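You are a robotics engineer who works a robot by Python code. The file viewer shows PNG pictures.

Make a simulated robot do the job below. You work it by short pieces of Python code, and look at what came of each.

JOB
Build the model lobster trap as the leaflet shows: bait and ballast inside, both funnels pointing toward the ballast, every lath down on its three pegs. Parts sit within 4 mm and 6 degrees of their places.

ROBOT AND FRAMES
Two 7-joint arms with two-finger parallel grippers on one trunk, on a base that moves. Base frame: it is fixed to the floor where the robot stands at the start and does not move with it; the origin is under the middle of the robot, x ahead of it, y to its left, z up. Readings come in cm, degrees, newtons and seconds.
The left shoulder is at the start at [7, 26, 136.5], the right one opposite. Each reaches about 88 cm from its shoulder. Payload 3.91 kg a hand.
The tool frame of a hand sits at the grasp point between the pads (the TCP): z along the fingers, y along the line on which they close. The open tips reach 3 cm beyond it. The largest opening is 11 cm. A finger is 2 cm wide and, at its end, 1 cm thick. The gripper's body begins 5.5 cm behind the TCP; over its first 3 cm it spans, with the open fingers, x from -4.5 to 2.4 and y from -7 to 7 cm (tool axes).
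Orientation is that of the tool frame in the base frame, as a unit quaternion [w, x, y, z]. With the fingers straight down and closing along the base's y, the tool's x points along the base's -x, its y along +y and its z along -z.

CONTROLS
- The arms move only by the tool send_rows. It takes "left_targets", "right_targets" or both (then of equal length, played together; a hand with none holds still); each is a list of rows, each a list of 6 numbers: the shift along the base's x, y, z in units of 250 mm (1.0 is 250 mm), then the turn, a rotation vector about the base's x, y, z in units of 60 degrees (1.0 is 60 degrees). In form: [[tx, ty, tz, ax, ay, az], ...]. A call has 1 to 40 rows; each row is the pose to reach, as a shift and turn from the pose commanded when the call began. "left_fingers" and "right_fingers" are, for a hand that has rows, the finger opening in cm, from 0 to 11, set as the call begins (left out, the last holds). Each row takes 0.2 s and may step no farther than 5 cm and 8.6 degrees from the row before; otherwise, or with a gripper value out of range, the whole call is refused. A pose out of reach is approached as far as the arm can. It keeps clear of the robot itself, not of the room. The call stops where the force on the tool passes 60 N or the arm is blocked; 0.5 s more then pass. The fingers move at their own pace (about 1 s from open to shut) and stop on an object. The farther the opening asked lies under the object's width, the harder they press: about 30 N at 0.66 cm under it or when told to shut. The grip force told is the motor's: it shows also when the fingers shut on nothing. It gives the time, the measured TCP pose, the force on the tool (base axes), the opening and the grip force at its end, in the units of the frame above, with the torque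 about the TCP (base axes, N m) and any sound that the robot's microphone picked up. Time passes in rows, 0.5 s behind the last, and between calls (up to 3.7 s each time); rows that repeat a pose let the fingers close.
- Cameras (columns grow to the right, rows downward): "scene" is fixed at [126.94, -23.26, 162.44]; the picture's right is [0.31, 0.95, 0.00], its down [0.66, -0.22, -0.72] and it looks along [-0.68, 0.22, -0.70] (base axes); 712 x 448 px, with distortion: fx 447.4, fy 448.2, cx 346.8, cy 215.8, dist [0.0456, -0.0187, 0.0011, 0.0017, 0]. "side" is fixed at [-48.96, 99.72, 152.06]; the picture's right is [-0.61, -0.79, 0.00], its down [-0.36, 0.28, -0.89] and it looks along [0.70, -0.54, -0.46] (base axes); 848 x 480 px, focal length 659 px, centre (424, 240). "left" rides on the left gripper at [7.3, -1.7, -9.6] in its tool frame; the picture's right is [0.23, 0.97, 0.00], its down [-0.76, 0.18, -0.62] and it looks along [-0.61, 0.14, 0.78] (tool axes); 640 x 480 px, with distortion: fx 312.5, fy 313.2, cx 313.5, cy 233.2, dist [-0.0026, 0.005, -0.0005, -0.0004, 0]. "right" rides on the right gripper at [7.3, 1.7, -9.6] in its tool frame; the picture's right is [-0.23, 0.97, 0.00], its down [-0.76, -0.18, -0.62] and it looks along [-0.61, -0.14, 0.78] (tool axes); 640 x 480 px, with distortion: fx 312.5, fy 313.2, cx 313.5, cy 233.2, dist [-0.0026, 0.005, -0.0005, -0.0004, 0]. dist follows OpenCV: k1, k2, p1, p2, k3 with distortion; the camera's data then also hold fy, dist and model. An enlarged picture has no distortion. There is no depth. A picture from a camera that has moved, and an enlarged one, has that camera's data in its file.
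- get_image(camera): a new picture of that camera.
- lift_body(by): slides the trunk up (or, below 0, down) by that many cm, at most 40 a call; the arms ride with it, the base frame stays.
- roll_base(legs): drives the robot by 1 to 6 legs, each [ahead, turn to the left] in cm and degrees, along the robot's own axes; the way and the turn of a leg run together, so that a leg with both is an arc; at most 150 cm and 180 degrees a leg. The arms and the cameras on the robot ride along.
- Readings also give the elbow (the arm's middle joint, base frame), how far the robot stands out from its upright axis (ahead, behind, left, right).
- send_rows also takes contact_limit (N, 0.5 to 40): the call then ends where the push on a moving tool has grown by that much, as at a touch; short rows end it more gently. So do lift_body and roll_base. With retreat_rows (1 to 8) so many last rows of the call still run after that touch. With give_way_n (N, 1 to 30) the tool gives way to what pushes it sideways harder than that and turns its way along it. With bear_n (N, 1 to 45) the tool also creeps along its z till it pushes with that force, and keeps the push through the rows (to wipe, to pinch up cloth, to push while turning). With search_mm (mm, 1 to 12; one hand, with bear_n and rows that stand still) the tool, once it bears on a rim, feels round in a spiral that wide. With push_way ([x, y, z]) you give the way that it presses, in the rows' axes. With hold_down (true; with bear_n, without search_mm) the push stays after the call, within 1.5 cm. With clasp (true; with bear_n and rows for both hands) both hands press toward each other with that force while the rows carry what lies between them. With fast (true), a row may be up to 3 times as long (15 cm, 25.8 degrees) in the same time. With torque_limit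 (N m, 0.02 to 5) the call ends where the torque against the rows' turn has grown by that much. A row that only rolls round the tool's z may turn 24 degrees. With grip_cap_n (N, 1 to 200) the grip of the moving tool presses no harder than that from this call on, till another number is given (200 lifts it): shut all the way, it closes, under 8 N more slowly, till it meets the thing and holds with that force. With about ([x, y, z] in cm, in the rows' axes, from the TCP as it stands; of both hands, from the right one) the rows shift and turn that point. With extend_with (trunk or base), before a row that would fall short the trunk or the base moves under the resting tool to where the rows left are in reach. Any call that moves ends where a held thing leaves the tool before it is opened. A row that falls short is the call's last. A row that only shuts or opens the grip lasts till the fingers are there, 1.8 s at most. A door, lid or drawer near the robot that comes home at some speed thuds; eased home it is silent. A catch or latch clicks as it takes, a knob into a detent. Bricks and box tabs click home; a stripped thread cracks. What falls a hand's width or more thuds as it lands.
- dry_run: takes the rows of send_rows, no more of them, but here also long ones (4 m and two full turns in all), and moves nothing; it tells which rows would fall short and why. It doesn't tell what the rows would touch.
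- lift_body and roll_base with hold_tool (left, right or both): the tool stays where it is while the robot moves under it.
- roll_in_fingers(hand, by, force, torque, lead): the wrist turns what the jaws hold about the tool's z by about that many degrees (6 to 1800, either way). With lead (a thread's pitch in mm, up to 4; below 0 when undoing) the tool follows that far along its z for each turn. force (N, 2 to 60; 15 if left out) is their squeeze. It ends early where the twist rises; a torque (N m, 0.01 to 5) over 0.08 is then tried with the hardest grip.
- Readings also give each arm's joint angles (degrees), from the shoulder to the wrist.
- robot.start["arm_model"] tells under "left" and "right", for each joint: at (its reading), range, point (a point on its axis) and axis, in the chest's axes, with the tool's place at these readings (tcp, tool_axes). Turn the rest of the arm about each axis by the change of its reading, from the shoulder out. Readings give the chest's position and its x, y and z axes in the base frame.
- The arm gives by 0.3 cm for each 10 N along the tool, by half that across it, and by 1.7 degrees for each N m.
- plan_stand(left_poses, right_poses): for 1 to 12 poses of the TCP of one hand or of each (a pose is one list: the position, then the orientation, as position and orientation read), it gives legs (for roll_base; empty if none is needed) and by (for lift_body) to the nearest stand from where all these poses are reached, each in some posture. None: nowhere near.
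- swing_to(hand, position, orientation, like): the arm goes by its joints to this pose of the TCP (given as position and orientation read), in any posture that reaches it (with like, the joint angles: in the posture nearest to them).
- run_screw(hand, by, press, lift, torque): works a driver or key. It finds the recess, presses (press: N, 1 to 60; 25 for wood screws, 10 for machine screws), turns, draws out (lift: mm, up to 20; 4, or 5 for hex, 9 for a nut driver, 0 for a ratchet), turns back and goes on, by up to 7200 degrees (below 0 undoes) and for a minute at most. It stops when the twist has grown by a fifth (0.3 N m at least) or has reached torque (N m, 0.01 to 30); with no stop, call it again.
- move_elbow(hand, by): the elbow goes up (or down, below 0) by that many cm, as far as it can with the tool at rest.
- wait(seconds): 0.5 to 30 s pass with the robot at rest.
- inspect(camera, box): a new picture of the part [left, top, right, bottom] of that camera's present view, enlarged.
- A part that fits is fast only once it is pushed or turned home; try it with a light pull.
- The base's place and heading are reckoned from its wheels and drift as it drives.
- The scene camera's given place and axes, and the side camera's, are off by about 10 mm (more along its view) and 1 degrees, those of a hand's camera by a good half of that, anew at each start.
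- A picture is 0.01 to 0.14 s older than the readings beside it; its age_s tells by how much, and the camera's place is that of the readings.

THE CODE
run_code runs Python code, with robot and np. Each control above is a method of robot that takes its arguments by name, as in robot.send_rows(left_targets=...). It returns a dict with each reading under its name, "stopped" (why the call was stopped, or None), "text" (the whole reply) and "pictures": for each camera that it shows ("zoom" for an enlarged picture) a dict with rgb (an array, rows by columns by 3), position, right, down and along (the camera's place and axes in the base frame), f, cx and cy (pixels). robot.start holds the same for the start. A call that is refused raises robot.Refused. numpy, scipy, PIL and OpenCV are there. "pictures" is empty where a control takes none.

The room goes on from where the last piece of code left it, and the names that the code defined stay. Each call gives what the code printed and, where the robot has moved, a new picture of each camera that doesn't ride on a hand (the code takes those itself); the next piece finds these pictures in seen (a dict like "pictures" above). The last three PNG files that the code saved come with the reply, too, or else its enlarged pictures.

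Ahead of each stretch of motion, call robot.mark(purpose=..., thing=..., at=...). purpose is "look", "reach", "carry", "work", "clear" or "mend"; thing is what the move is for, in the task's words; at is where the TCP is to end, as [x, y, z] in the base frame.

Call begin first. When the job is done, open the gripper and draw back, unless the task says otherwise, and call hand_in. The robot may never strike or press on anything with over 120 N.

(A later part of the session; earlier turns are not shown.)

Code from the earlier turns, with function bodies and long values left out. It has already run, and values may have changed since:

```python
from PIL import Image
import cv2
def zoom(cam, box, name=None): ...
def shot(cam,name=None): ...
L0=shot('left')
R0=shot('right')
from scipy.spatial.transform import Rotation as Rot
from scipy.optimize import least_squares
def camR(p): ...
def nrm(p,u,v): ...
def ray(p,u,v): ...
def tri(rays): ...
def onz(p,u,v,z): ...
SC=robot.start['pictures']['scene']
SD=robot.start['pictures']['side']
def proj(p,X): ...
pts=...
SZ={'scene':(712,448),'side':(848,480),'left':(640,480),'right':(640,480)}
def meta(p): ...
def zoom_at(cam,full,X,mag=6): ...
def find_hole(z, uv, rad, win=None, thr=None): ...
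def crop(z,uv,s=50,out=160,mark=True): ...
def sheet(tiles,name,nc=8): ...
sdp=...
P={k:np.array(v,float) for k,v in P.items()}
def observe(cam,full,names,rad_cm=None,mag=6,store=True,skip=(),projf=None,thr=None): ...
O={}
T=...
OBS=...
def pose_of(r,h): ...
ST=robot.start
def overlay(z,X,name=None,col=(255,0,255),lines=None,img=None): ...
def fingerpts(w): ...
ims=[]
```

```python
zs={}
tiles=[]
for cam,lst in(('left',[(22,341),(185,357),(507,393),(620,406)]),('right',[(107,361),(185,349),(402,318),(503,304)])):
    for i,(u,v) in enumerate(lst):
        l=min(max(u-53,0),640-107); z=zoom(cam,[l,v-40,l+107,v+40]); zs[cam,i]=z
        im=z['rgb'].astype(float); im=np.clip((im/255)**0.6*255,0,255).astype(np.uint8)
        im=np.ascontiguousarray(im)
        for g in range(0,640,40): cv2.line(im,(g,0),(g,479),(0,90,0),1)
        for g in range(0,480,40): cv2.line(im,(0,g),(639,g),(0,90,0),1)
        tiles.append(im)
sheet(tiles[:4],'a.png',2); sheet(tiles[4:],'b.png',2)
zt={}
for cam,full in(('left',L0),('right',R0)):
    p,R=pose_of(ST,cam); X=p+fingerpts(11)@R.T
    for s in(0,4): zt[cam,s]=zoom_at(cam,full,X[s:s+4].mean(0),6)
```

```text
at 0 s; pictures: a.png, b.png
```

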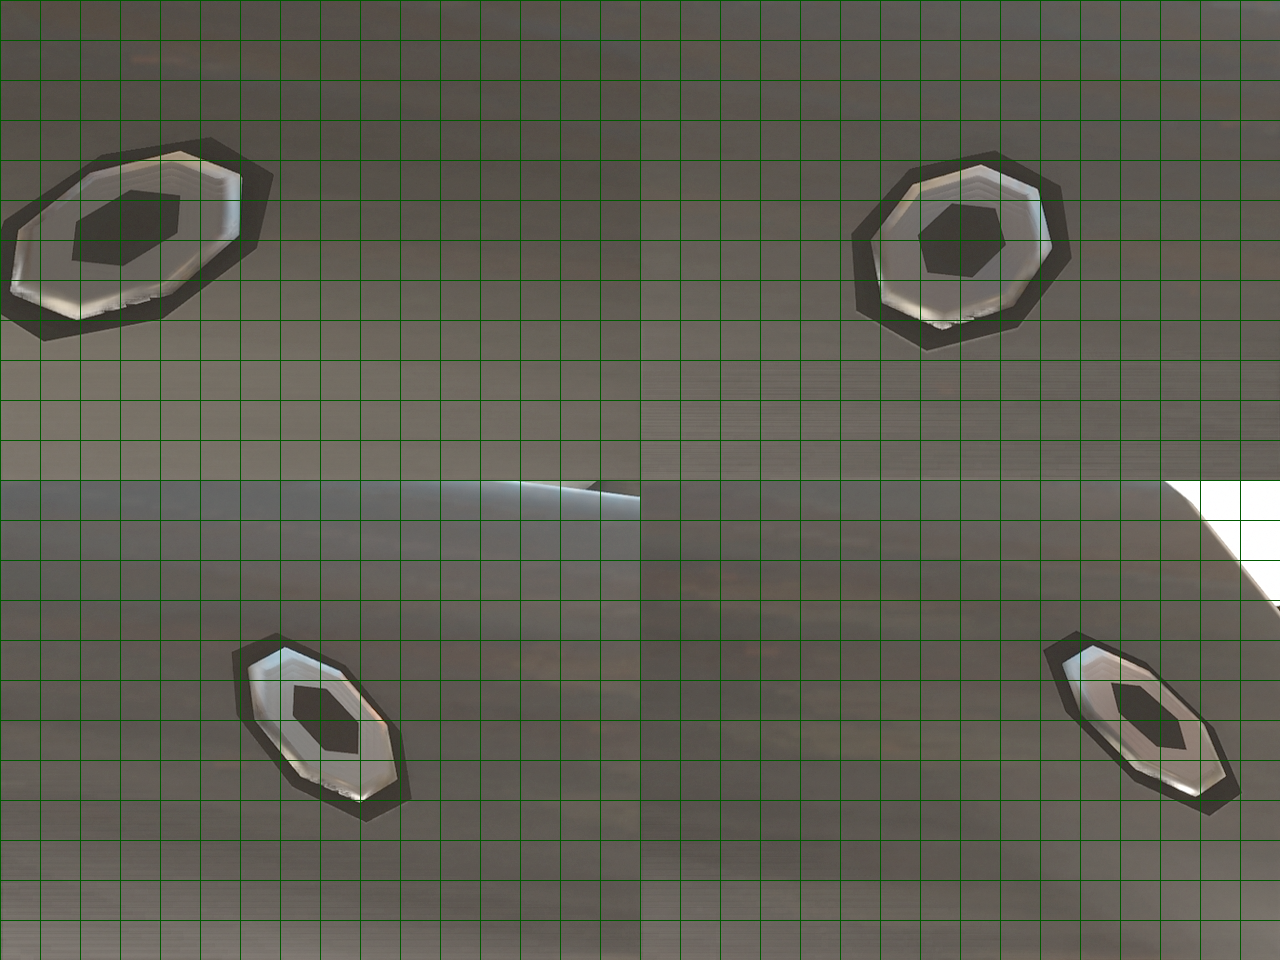

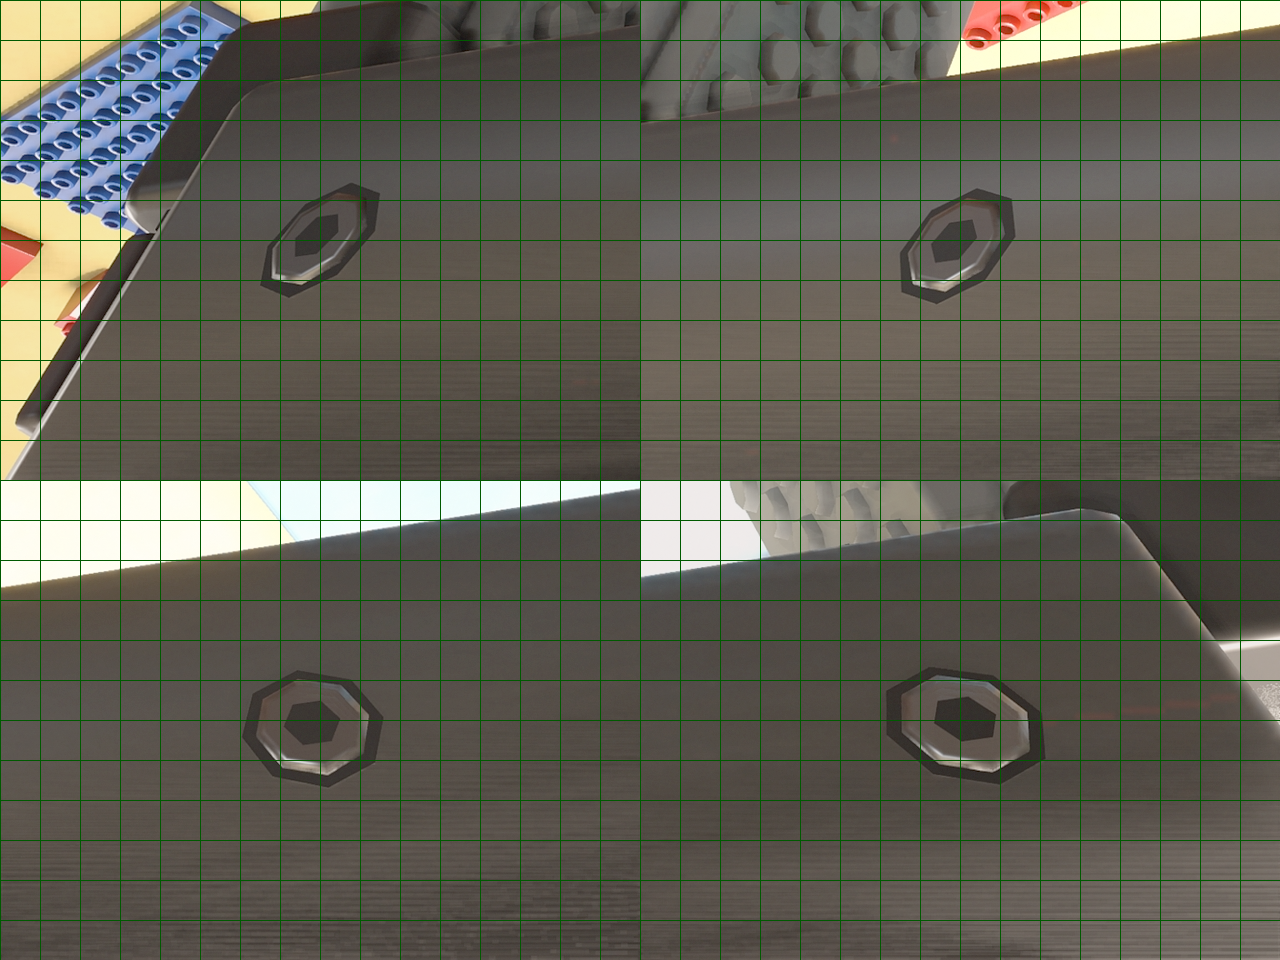

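```python
# nominal hand camera mounts
MNT={}
for cam,full in(('left',L0),('right',R0)):
    p,R=pose_of(ST,cam); MNT[cam]=(R.T@(full['position']-p),R.T@camR(full)); print(cam,MNT[cam][0],'\n',np.round(MNT[cam][1].T,4))
TOBS=[] # (cam, meta, hand, (p,R), kind, sx, sy, width, u,v,sigma)
def addT(cam,z,h,kind,sx,sy,u,v,s,r=ST): TOBS.append((cam,meta(z),h,pose_of(r,h),kind,sx,sy,r[h+'_gripper_width'],u,v,s))
ky=[('s1',-1),('s2',-1),('s2',1),('s1',1)]
for cam,l in(('left',[(126,228),(322,240),(326,240),(509,236)]),('right',[(316.5,235),(314,241),(312,242.5),(325,239)])):
    for i,(u,v) in enumerate(l): addT(cam,zs[cam,i],cam,ky[i][0],1,ky[i][1],u,v,1.5)
addT('left',zt['left',0],'left','pad',1,-1,329,113,4);addT('left',zt['left',0],'left','pad',-1,-1,340,370,4)
addT('left',zt['left',4],'left','pad',1,1,408,127,4);addT('left',zt['left',4],'left','pad',-1,1,291,334,4)
addT('right',zt['right',0],'right','pad',1,-1,402,184,4);addT('right',zt['right',0],'right','pad',-1,-1,498,359,4)
addT('right',zt['right',4],'right','pad',1,1,210,210,4)
for (u,v),(k,s) in zip([(613,46.5),(552,57),(398.5,85),(333,96)],ky): addT('side',zf_side_left,'left',k,1,s,u,v,1.5)
for (u,v),(k,s) in zip([(326,136),(379,131),(557,110)],[ky[0],ky[1],ky[3]]): addT('scene',zf_scene_left,'left',k,-1,s,u,v,1.5)
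for (u,v),(k,s) in zip([(112.5,128.5),(190,118.5),(374.5,94.5),(448.5,85.5)],ky): addT('scene',zf_scene_right,'right',k,-1,s,u,v,1.5)
for a in[(1,1,455,329),(-1,1,486,349),(-1,-1,222,385)]: addT('scene',zf_scene_left,'left','pad',*a,2.5)
for a in[(1,-1,212,341),(-1,-1,207,377),(-1,1,577,320)]: addT('scene',zf_scene_right,'right','pad',*a,2.5)
for a in[(-1,-1,584,340),(1,-1,619,353),(1,1,295,429)]: addT('side',zf_side_left,'left','pad',*a,2.5)
CAMS=['scene','side','left','right']
CAL={c:np.zeros(6) for c in CAMS}
def fix(p,cam,c=None):
    c=CAL[cam] if c is None else c
    R=camR(p); q=dict(p); q['position']=np.array(p['position'],float)+R@c[:3]
    R2=R@Rot.from_rotvec(np.radians(c[3:])).as_matrix()
    q['right'],q['down'],q['along']=R2[:,0],R2[:,1],R2[:,2]; return q
G={'sx':2.0,'y1':4.5,'y2':2.8,'sz':-6.5,'px':1.0,'py':0.0,'pz':3.0,'zb':86.4,'zl':85.1,'a':13.9,'b':9.3}
BODY={'h':[41,12.4,21.]}
for k in pts:
    d=P[k+'L']-P[k+'R']; BODY[k]=[P[k+'M'][0],P[k+'M'][1],np.degrees(np.arctan2(-d[0],d[1]))]
def bodypt(n,G,BODY):
    if n[0]=='h': b=BODY['h']; loc=np.array([{'N':-1,'F':1}[n[1]]*G['b'],{'R':-1,'M':0,'L':1}[n[2]]*G['a']]); z=G['zb']
    else: b=BODY[n[:2]]; loc=np.array([0,{'R':-1,'M':0,'L':1}[n[2]]*G['a']]); z=G['zl']
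    t=np.radians(b[2]); c,s=np.cos(t),np.sin(t)
    return np.array([b[0]+c*loc[0]-s*loc[1],b[1]+s*loc[0]+c*loc[1],z])
FREE={}
def adjust(verbose=True):
    gk=list(G);bk=list(BODY);fk=list(FREE)
    # per-picture-set pose noise for hand cameras
    sets=sorted({(o[0],tuple(np.round(o[1]['position'],2))) for o in OBS if o[0] in('left','right')})
    def unpack(x):
        cal={c:x[6*i:6*i+6] for i,c in enumerate(CAMS)};j=24
        g={k:x[j+i] for i,k in enumerate(gk)};j+=len(gk)
        b={k:x[j+3*i:j+3*i+3] for i,k in enumerate(bk)};j+=3*len(bk)
        f={k:x[j+3*i:j+3*i+3] for i,k in enumerate(fk)};j+=3*len(fk)
        s={k:x[j+6*i:j+6*i+6] for i,k in enumerate(sets)}
        return cal,g,b,f,s
    Rs=[camR(o[1]) for o in OBS]; Rt=[camR(o[1]) for o in TOBS]
    keys=[(o[0],tuple(np.round(o[1]['position'],2))) for o in OBS]
    def pr(m,R,c,dR,X):
        q=dR.T@(R.T@(X-m['position'])-c); return np.array([m['f']*q[0]/q[2]+m['cx'],m['f']*q[1]/q[2]+m['cy']])
    def res(x,det=False):
        cal,g,b,f,s=unpack(x); r=[]
        dR={c:Rot.from_rotvec(np.radians(cal[c][3:])).as_matrix() for c in CAMS}
        dS={k:Rot.from_rotvec(np.radians(cal[k[0]][3:]+s[k][3:])).as_matrix() for k in sets}
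        for o,R,k in zip(OBS,Rs,keys):
            X=f[o[2]] if o[2] in f else bodypt(o[2],g,b)
            if k in s: e=pr(o[1],R,cal[o[0]][:3]+s[k][:3],dS[k],X)
            else: e=pr(o[1],R,cal[o[0]][:3],dR[o[0]],X)
            r+=list((e-[o[3],o[4]])/o[5])
        for o,R in zip(TOBS,Rt):
            cam,m,h,(p,Rh),kind,sx,sy,w,u,v,sg=o
            loc=np.array([sx*g['px'],sy*(w/2+g['py']),g['pz']]) if kind=='pad' else np.array([sx*g['sx'],sy*g['y'+kind[1]],g['sz']])
            r+=list((pr(m,R,cal[cam][:3],dR[cam],p+Rh@loc)-[u,v])/sg)
        if det: return np.array(r)
        for c in CAMS:
            k=1 if c in('scene','side') else 0.5
            r+=list(cal[c][:3]/(1.0*k))+list(cal[c][3:]/(1.0*k))
        r+=[(g['px']-1)/0.05,g['py']/0.05,(g['pz']-3)/0.05]
        for k in sets: r+=list(s[k][:3]/0.04)+list(s[k][3:]/0.1)
        return np.array(r)
    x0=np.concatenate([CAL[c] for c in CAMS]+[[G[k] for k in gk]]+[BODY[k] for k in bk]+[FREE[k] for k in fk]+[np.zeros(6*len(sets))])
    sol=least_squares(res,x0,loss='soft_l1',f_scale=2.0)
    cal,g,b,f,s=unpack(sol.x); CAL.update(cal);G.update(g);BODY.update(b);FREE.update(f)
    for n in P:
        if n in f: P[n]=f[n]
        elif n[0]=='h' or n[:2] in BODY: P[n]=bodypt(n,G,BODY)
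    r=res(sol.x,True).reshape(-1,2)
    sd=np.sqrt(np.diag(np.linalg.pinv(sol.jac.T@sol.jac))); scal,sg,sb,sf,_=unpack(sd)
    if verbose:
        for c in CAMS: print(c,CAL[c],'+-',scal[c])
        print({k:(round(float(G[k]),3),round(float(sg[k]),3)) for k in G})
        for k in BODY: print(k,np.array(BODY[k]),'+-',sb[k])
        for k in FREE: print(k,FREE[k],'+-',sf[k])
        print('rms',np.sqrt((r**2).mean()))
        names=[(o[0],o[2]) for o in OBS]+[(o[0],o[2],o[4],o[5],o[6]) for o in TOBS]
        for n,e in zip(names,r):
            if np.linalg.norm(e)>2.2: print('  big',n,e)
        for k in s: print(' set',k,s[k])
adjust()
```

```text
left [ 7.27 -1.71 -9.73] 
 [[ 0.23  0.97  0.  ]
 [-0.76  0.18 -0.62]
 [-0.61  0.14  0.78]]
right [ 7.07  1.86 -9.46] 
 [[-0.23  0.97 -0.  ]
 [-0.76 -0.18 -0.62]
 [-0.61 -0.14  0.78]]
scene [ 0.61  0.61  0.83  0.38 -0.11 -0.96] +- [0.15 0.09 0.06 0.05 0.07 0.03]
side [ 0.04  0.58 -0.75 -0.21 -0.13  0.16] +- [0.13 0.09 0.16 0.04 0.05 0.04]
left [-0.07 -0.17  1.11 -0.16 -0.33  0.65] +- [0.01 0.04 0.05 0.12 0.06 0.04]
right [-0.13 -0.23 -1.5   0.02 -0.2   0.22] +- [0.02 0.04 0.06 0.13 0.09 0.05]
{'sx': (2.351, 0.03), 'y1': (4.591, 0.016), 'y2': (2.518, 0.009), 'sz': (-6.428, 0.058), 'px': (0.978, 0.013), 'py': (0.086, 0.017), 'pz': (2.996, 0.05), 'zb': (85.83, 0.066), 'zl': (84.632, 0.067), 'a': (14.015, 0.011), 'b': (9.266, 0.015)}
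h [40.12 13.17 21.64] +- [0.05 0.02 0.07]
l1 [18.94 42.53 22.11] +- [0.07 0.05 0.1 ]
l2 [25.67 50.12 20.37] +- [0.07 0.05 0.1 ]
l3 [54.66 16.86 22.69] +- [0.04 0.03 0.08]
l4 [ 68.63 -20.83  22.42] +- [0.05 0.04 0.1 ]
l5 [75.27 40.34 23.99] +- [0.05 0.06 0.1 ]
rms 0.3104077759333443
 set ('left', (np.float64(36.59), np.float64(38.78), np.float64(129.21))) [-0.01  0.01 -0.02 -0.06 -0.08  0.05]
 set ('right', (np.float64(35.62), np.float64(-41.16), np.float64(122.78))) [-0.01 -0.01  0.01  0.08 -0.11  0.01]
at 0 s; pictures: none, as the robot has not moved
```

```python
def Z(cam,X,mag=6,full=None):
    full=full or {'scene':SC,'side':SD}.get(cam) or shot(cam)
    ff=fix(full,cam); z=zoom_at(cam,ff,np.array(X,float),mag); z2=fix(z,cam); z2['raw']=meta(z); return z2
def grid(im,step=50):
    im=np.ascontiguousarray(im.copy())
    for g in range(0,im.shape[1],step):
        for h in range(0,im.shape[0],step): cv2.circle(im,(g,h),1,(255,255,255),-1)
    return im
def save(im,name,s=1):
    if s!=1: im=cv2.resize(im,None,fx=s,fy=s,interpolation=cv2.INTER_CUBIC)
    Image.fromarray(im).save(name)
zC=Z('scene',onz(fix(SC,'scene'),303,395,85),4.2); save(zC['rgb'],'a.png',2)
zB=Z('scene',onz(fix(SC,'scene'),212,260,85),6); save(zB['rgb'],'b.png',2)
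zA=Z('side',onz(fix(SD,'side'),357,285,85),6); save(zA['rgb'],'c.png',2)
```

```text
at 0 s; pictures: a.png, b.png, c.png
```

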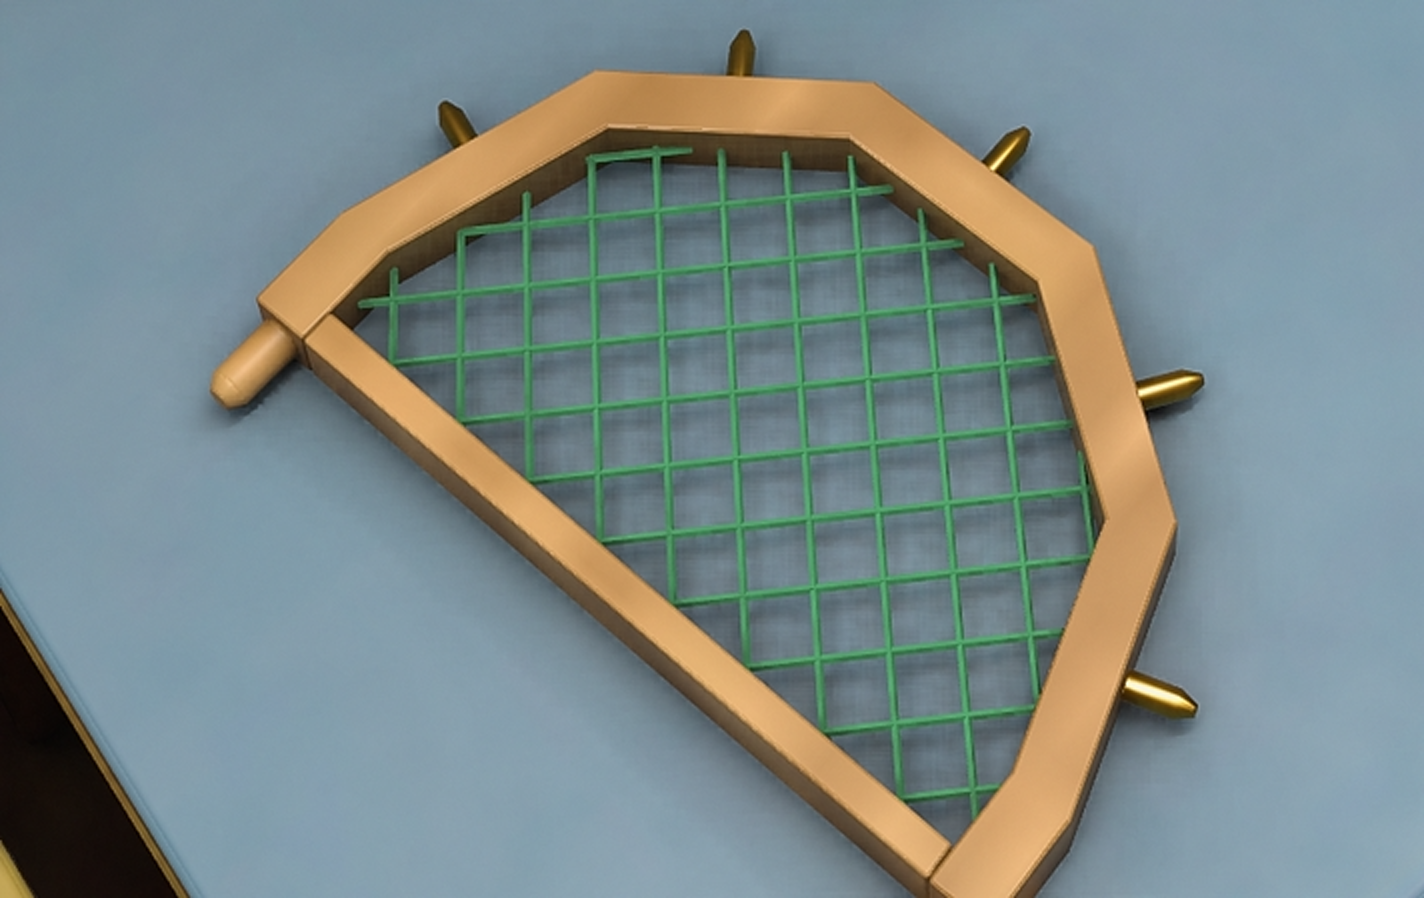

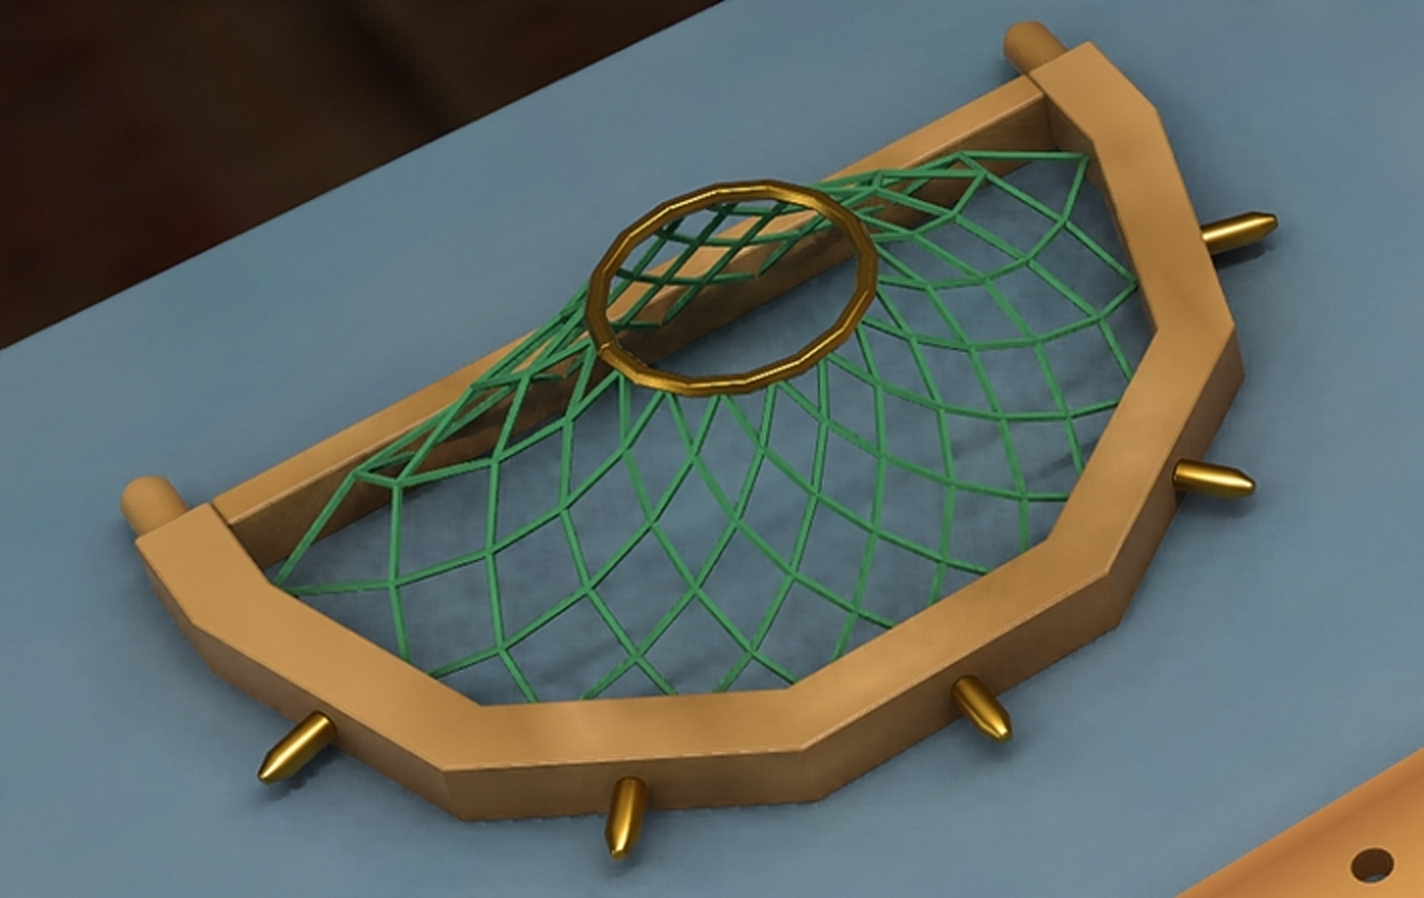

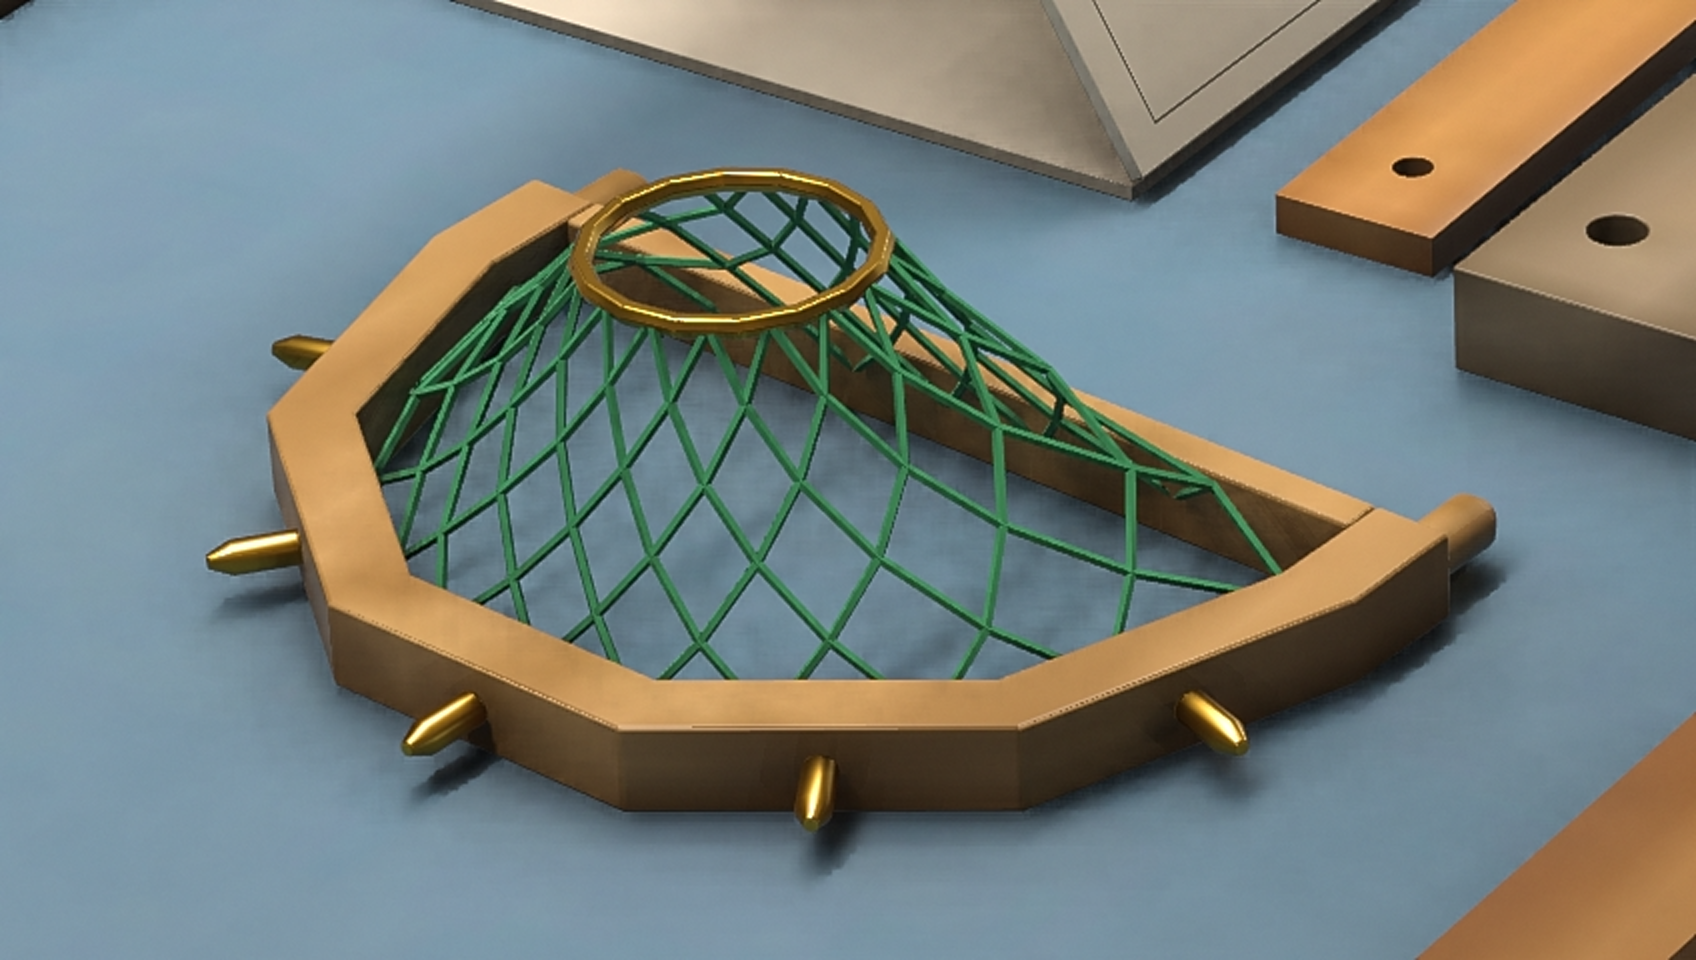

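```python
def un(q,s=2): return (np.array(q,float)+0.5)/s-0.5
# index i from -4..4 (no 0): vertices; sign = local X
def mk(z,outer=(),obot=(),inner=(),pegs=(),feet=()):
    L=[]
    for kind,l in(('o',outer),('ob',obot),('i',inner),('p',pegs),('f',feet)):
        for i,q in l: L.append((z,kind,i,un(q)))
    return L
idx=[-4,-3,-2,-1,1,2,3,4]
BO={'C':mk(zC,outer=zip(idx,[(257,300),(341,213),(596,70),(874,83),(1093,245),(1175,524),(1070,819)]),
   inner=zip(idx,[(303,340),(389,249),(608,126),(851,135),(1037,279),(1104,517),(1015,772),(931,878)]),
   pegs=zip([-2,-1,0,1,2],[(443,103),(744,31),(1028,130),(1203,380),(1195,712)]),feet=[(-1,(219,399))]),
 'B':mk(zB,outer=zip(idx[::-1],[(135,541),(191,623),(443,770),(803,749),(1107,572),(1233,326),(1155,107),(1089,41)]),
   obot=zip([2,1,-1,-2],[(455,820),(817,798),(1117,625),(1244,377)]),
   inner=zip(idx[::-1],[(211,502),(271,582),(482,707),(788,688),(1048,540),(1157,330),(1090,138),(1026,74)]),
   pegs=zip([2,1,0,-1,-2],[(262,778),(619,855),(1007,738),(1254,487),(1277,221)])),
 'A':mk(zA,outer=zip(idx[::-1],[(534,180),(434,236),(268,416),(329,603),(618,728),(1019,728),(1356,602),(1448,537)]),
   obot=zip([1,-1,-2,-4],[(334,684),(623,809),(1023,808),(1449,612)]),
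   inner=zip(idx[::-1][1:],[(495,259),(357,414),(409,575),(658,680),(1002,679),(1283,573),(1376,508)]),
   pegs=zip([2,1,0,-1,-2],[(273,346),(208,560),(407,749),(813,826),(1245,750)]))}
# lying pose: local X, local Z(up of bow) in table plane, normal N up.  X x Zb = N(up)
def bowpt(S,kind,i):
    t=S['t']; s=np.sign(i); a=abs(i)
    if kind in('o','ob'): return np.array([s*S['ox%d'%a],S['oz%d'%a] if a<4 else 0,t/2 if kind=='o' else -t/2])
    if kind in('i','ib'): return np.array([s*S['ix%d'%a],S['iz%d'%a] if a<4 else 0,t/2 if kind=='i' else -t/2])
    if kind=='p': return np.array([s*S['px%d'%a] if a else 0,S['pz%d'%a],0])
    if kind=='f': return np.array([s*G['b'],-S['fl'],0])
S={'t':1.4,'ox1':3,'oz1':12,'ox2':8,'oz2':8,'ox3':10,'oz3':2,'ox4':10,'ix1':2.6,'iz1':10.5,'ix2':7,'iz2':7.5,'ix3':8.6,'iz3':2,'ix4':8.6,'pz0':13.5,'px1':6.5,'pz1':11,'px2':10.5,'pz2':5.5,'fl':1.8,'zt':83.83}
BP={}
for k in BO:
    o={i:onz(z,*q,85.2) for z,kind,i,q in BO[k] if kind=='o'}
    d=o[3]-o[-3]; m=(o[3]+o[-3])/2; th=np.arctan2(d[1],d[0]); BP[k]=[m[0]+2*np.sin(th),m[1]-2*np.cos(th),th]
def lying(b,S):
    c,s=np.cos(b[2]),np.sin(b[2]); return np.array([b[0],b[1],S['zt']+S['t']/2]),np.array([[c,-s,0],[s,c,0],[0,0,1.]])
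sk=list(S)
def rs(x):
    s=dict(zip(sk,x)); r=[]
    for j,k in enumerate('ABC'):
        p,R=lying(x[len(sk)+3*j:len(sk)+3*j+3],s)
        for z,kind,i,q in BO[k]: r+=list(proj(z,p+R@bowpt(s,kind,i))[0]-q)
    r.append((s['zt']-83.83)/0.03)
    return np.array(r)
sol=least_squares(rs,[S[k] for k in sk]+BP['A']+BP['B']+BP['C'],loss='soft_l1')
S=dict(zip(sk,sol.x))
for j,k in enumerate('ABC'): BP[k]=sol.x[len(sk)+3*j:len(sk)+3*j+3]; print(k,BP[k][:2],np.degrees(BP[k][2]))
print({k:round(float(v),2) for k,v in S.items()}); print(np.sqrt((sol.fun**2).mean()),np.abs(sol.fun).max())
for a,b in((1,2),(2,3)):
    print('face tilt',np.degrees(np.arctan2(S['oz%d'%a]-S['oz%d'%b],S['ox%d'%b]-S['ox%d'%a])))
z1=Z('scene',[86,19,86],6); z2=Z('scene',[52,-9,85],6); z3=Z('side',[52,-9,85],6)
save(z1['rgb'],'a.png',2);save(z2['rgb'],'b.png',2);save(z3['rgb'],'c.png',2)
zbait,zbr1,zbr2=z1,z2,z3
```

```text
A [47.66 39.98] 16.241307373920645
B [ 51.51 -31.83] -66.8686033277631
C [ 93.91 -21.48] 34.115979703423115
{'t': 1.47, 'ox1': 3.08, 'oz1': 11.97, 'ox2': 8.08, 'oz2': 8.33, 'ox3': 10.01, 'oz3': 2.45, 'ox4': 9.97, 'ix1': 2.64, 'iz1': 10.63, 'ix2': 6.92, 'iz2': 7.49, 'ix3': 8.56, 'iz3': 2.46, 'ix4': 8.54, 'pz0': 13.5, 'px1': 6.49, 'pz1': 11.38, 'px2': 10.5, 'pz2': 5.87, 'fl': 1.83, 'zt': 83.83}
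0.7030648874122765 3.861058689540414
face tilt 36.05336310256713
face tilt 71.84071254970738
at 0 s; pictures: a.png, b.png, c.png
```

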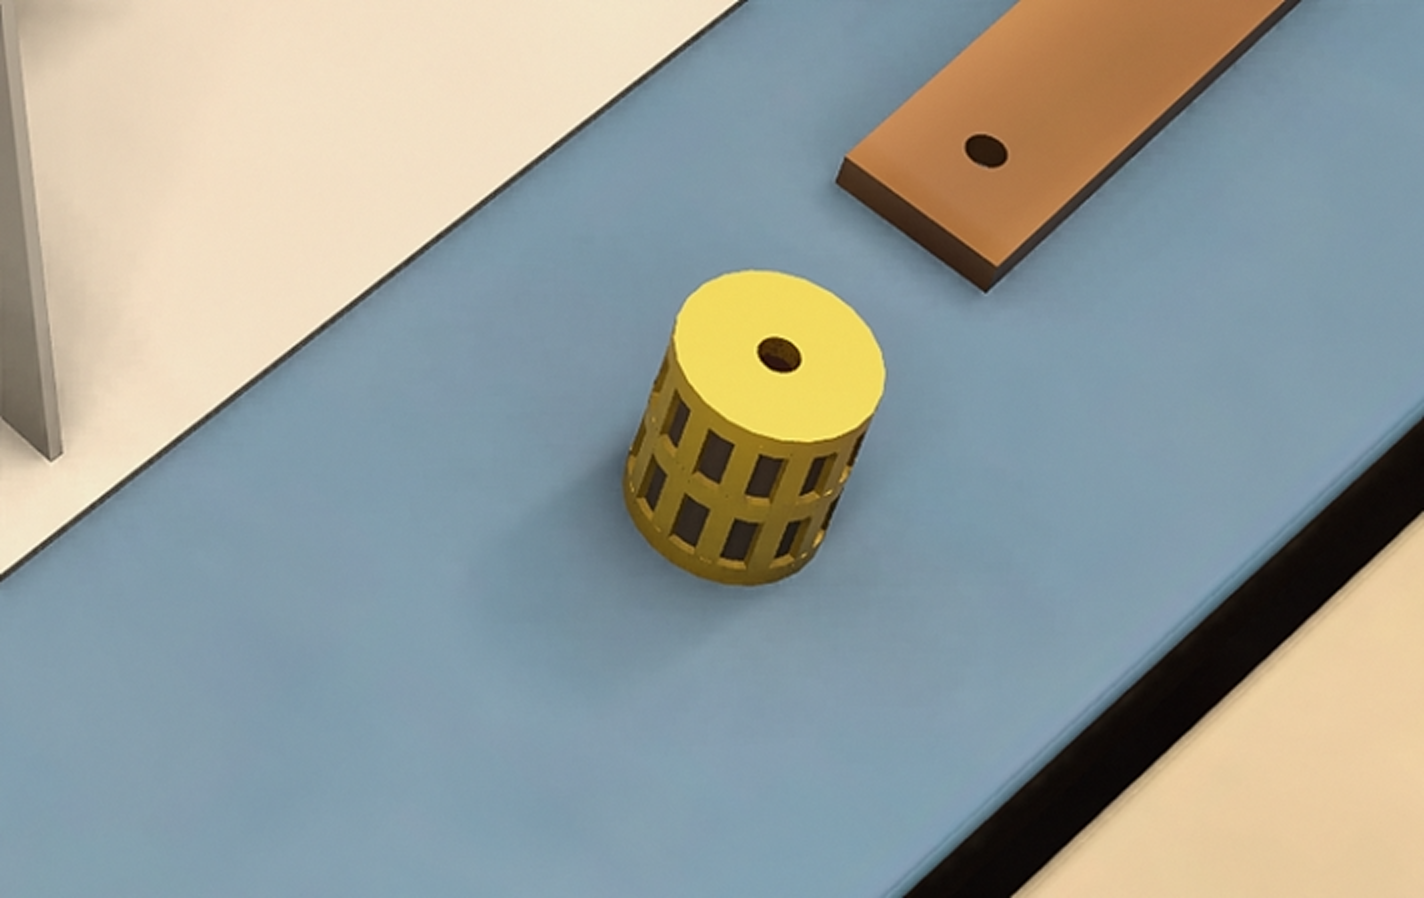

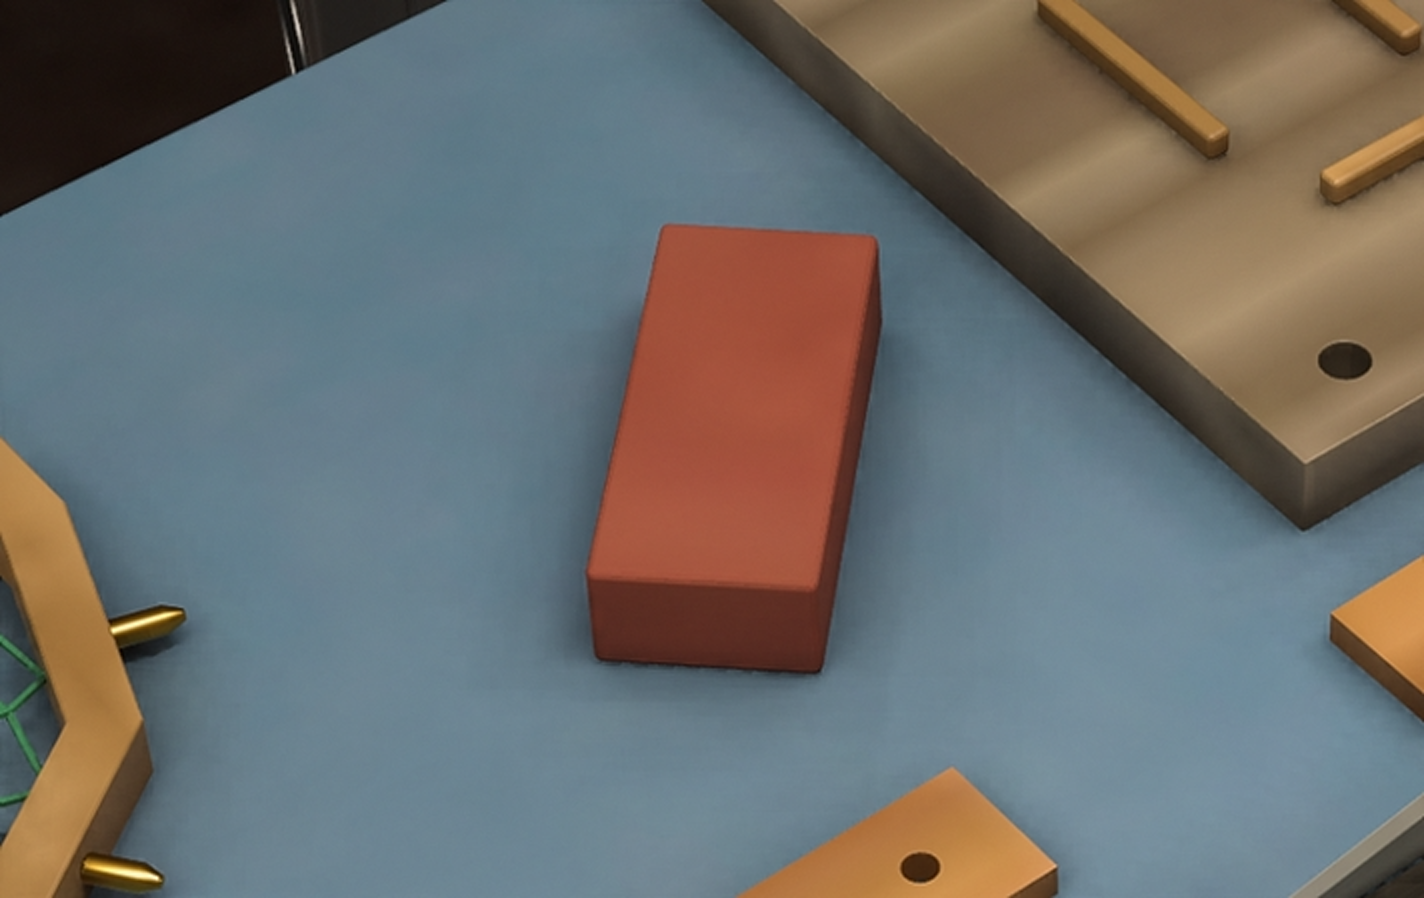

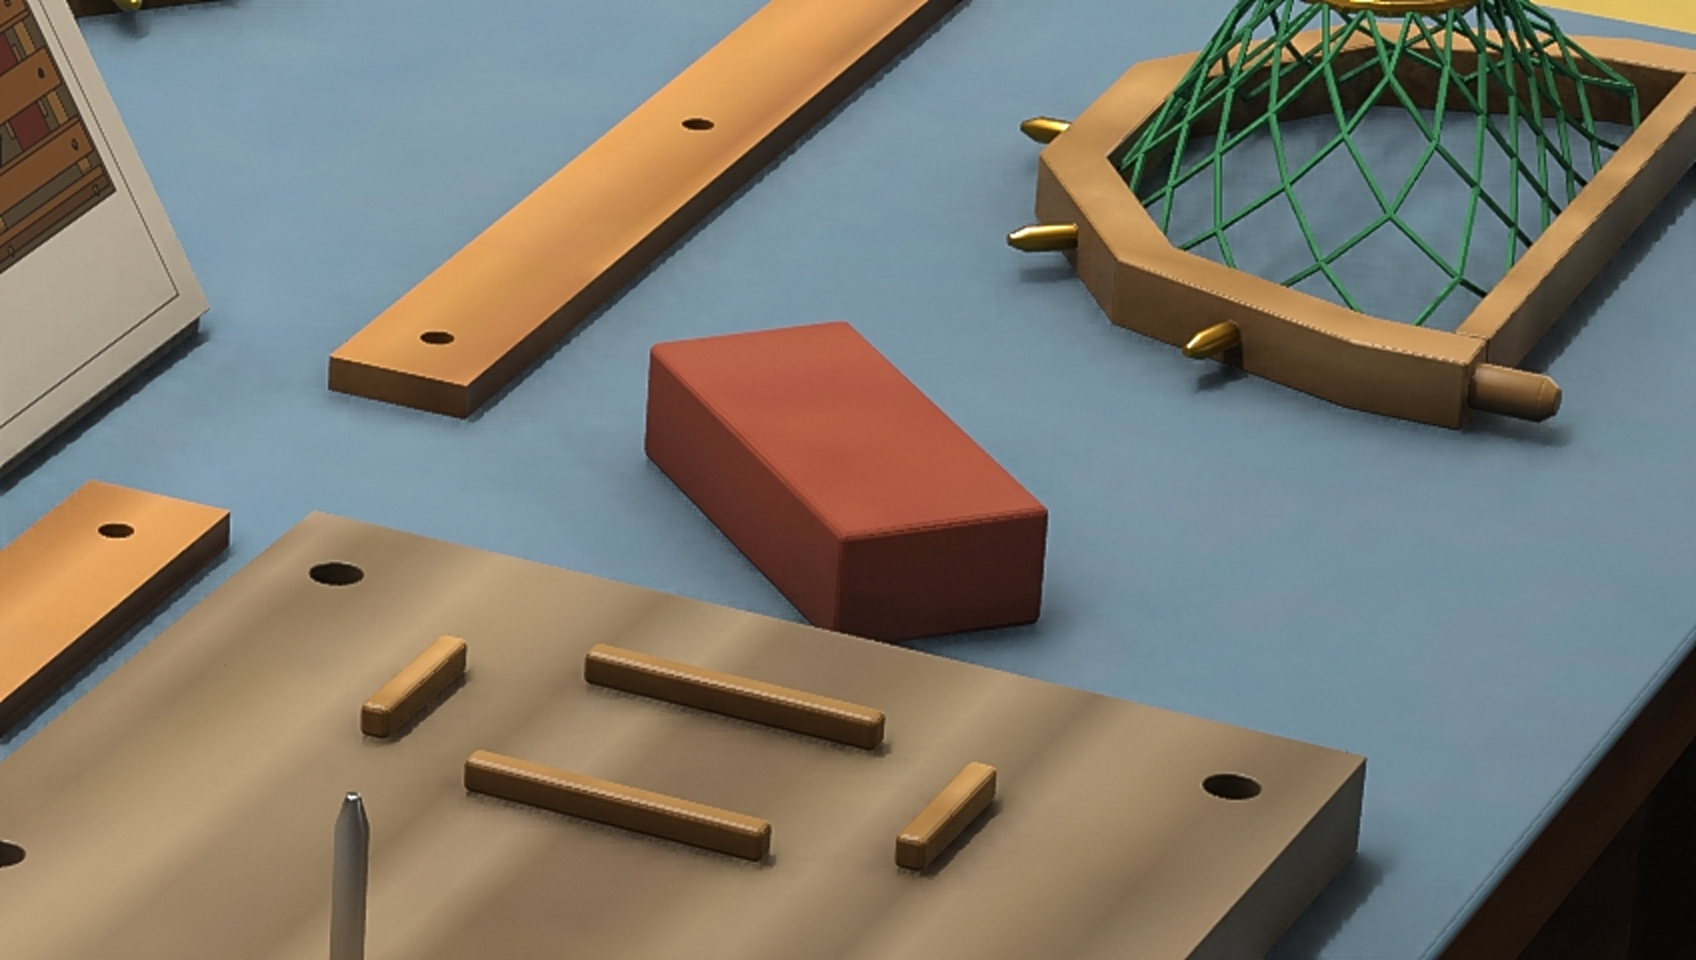

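```python
def trapframe():
    b=BODY['h'];t=np.radians(b[2]); return np.array([b[0],b[1],G['zb']]),np.array([[np.cos(t),-np.sin(t),0],[np.sin(t),np.cos(t),0],[0,0,1]])
TO,TR=trapframe()
def toT(X): return (np.array(X,float)-TO)@TR
def frT(x): return TO+np.array(x,float)@TR.T
def T2(a,qa,b,qb,s=2):
    x,e=tri([ray(a,*un(qa,s)),ray(b,*un(qb,s))]); return x,round(float(e[0]),3)
br=[T2(zbr1,a,zbr2,b) for a,b in[((662,224),(1048,510)),((878,236),(840,540)),((819,588),(650,346)),((587,574),(846,321)),((821,673),(644,457))]]
for x in br: print('brick',x)
c=np.array([x[0] for x in br[:4]]); BRc=c.mean(0); d=(c[2]+c[3]-c[0]-c[1])/2; w=(c[1]+c[2]-c[0]-c[3])/2
print('centre',BRc,'len',np.linalg.norm(d),'w',np.linalg.norm(w),'ang',np.degrees(np.arctan2(d[1],d[0])),np.degrees(np.arctan2(w[1],w[0]))-90)
print('base corner',toT(T2(zbr1,(1304,462),zbr2,(315,511))[0]), 'bottom', toT(onz(zbr1,*un((1303,530)),83.83)))
print('lath4 corners',T2(zbr1,(952,768),zbr2,(468,386)),T2(zbr1,(1057,867),zbr2,(329,357)))
print('lath4 bottom',onz(zbr2,*un((466,418)),83.83),onz(zbr2,*un((329,389)),83.83))
print('lath3 corner',T2(zbr1,(1330,617),zbr2,(229,512)))
# ribs (bottom corners, side camera)
for n,q in[('far short',[(362,733),(386,738),(466,670)]),('R long',[(584,681),(875,749),(886,740)]),('L long',[(464,787),(759,861),(770,851)]),('near short',[(896,864),(920,870),(996,797)])]:
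    print(n,[toT(onz(zbr2,*un(p),G['zb'])) for p in q])
zsp=Z('scene',frT([0,4,2]),6); zsp2=Z('side',frT([0,4,2]),6)
save(zsp['rgb'],'a.png',2);save(zsp2['rgb'],'b.png',2)
# bait
for h in(4.4,4.8,5.0,5.2,5.5):
    c=onz(zbait,*un((779,355)),83.83+h); e=[onz(zbait,*un(q),83.83+h) for q in[(673,335),(885,375),(755,270),(805,442)]]
    r=np.mean([np.linalg.norm(x-c) for x in e]); b=[np.linalg.norm(onz(zbait,*un(q),83.83)[:2]-c[:2]) for q in[(755,585),(660,549),(815,557)]]
    print(h,c,r,np.round(b,2))
print('bait hole dia',np.linalg.norm(onz(zbait,*un((757,352)),88.8)-onz(zbait,*un((802,358)),88.8)))
print('lath hole dia',np.linalg.norm(onz(zbr1,*un((901,867)),84.63)-onz(zbr1,*un((940,867)),84.63)),'base hole',np.linalg.norm(onz(zbr1,*un((1318,360)),85.83)-onz(zbr1,*un((1372,360)),85.83)))
print('foot dia',np.linalg.norm(onz(zC,*un((232,357)),84.55)-onz(zC,*un((266,388)),84.55)),'peg dia',np.linalg.norm(onz(zC,*un((727,65)),84.55)-onz(zC,*un((755,65)),84.55)))
fs,fd=fix(SC,'scene'),fix(SD,'side')
print('leaf top L',toT(tri([ray(fs,547,137),ray(fd,314,130)])[0]),'NL',toT(onz(fd,381,260,83.83)),'NR',toT(onz(fd,471,193,84.2)),'FR',toT(onz(fs,398,336,83.83)),'FL',toT(onz(fs,525,238,83.83)),'topR',toT(tri([ray(fs,339,274),ray(fd,421,85)])[0]))
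print('table',[toT(onz(fs,*q,83.83)) for q in[(128,263),(527,71),(710,147),(400,440)]])
```

```text
brick (array([46.56, -8.78, 86.37]), 0.011)
brick (array([48.16, -4.61, 86.33]), 0.026)
brick (array([57.37, -8.26, 86.34]), 0.037)
brick (array([ 55.76, -12.4 ,  86.36]), 0.006)
brick (array([57.31, -8.28, 83.85]), 0.005)
centre [51.96 -8.51 86.35] len 9.894635556428137 w 4.454725366207924 ang -21.574794904314263 -21.093995785693934
base corner [ 10.95 -16.49  -0.02] bottom [ 10.93 -16.44  -2.  ]
lath4 corners (array([61.05, -6.66, 84.6 ]), 0.026) (array([64.  , -5.42, 84.6 ]), 0.003)
lath4 bottom [61.11 -6.74 83.83] [64.02 -5.48 83.83]
lath3 corner (array([59.41,  1.45, 84.57]), 0.007)
far short [array([ 5.68, -7.88,  0.  ]), array([ 5.19, -7.92,  0.  ]), array([  5.17, -11.35,   0.  ])]
R long [array([  3.01, -12.05,   0.  ]), array([ -2.93, -12.14,   0.  ]), array([ -2.96, -12.6 ,   0.  ])]
L long [array([ 3.04, -6.8 ,  0.  ]), array([-2.92, -6.79,  0.  ]), array([-2.93, -7.26,  0.  ])]
near short [array([-5.12, -7.94,  0.  ]), array([-5.59, -7.94,  0.  ]), array([ -5.66, -11.41,   0.  ])]
4.4 [85.8  19.67 88.23] 1.7026837426108192 [1.55 1.48 1.69]
4.8 [86.03 19.44 88.63] 1.6933790589148465 [1.31 1.2  1.68]
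5.0 [86.14 19.32 88.83] 1.6887267170668603 [1.2  1.07 1.7 ]
5.2 [86.25 19.21 89.03] 1.6840743752188723 [1.11 0.95 1.73]
5.5 [86.42 19.03 89.33] 1.6770958624469003 [1.   0.8  1.81]
bait hole dia 0.7195375646848898
lath hole dia 0.7265677130818524 base hole 1.0893403654061276
foot dia 1.0603381779387595 peg dia 0.6265402193493224
leaf top L [33.94 14.64 24.48] NL [19.26 13.71 -2.  ] NR [ 18.79 -27.15  -1.63] FR [ 37.86 -27.19  -2.  ] FL [37.65 14.68 -2.  ] topR [ 36.85 -37.67  22.59]
table [array([-13.2, -61.3,  -2. ]), array([-13.24,  88.48,  -2.  ]), array([49.15, 88.35, -2.  ]), array([ 51.77, -40.21,  -2.  ])]
at 0 s; pictures: a.png, b.png
```

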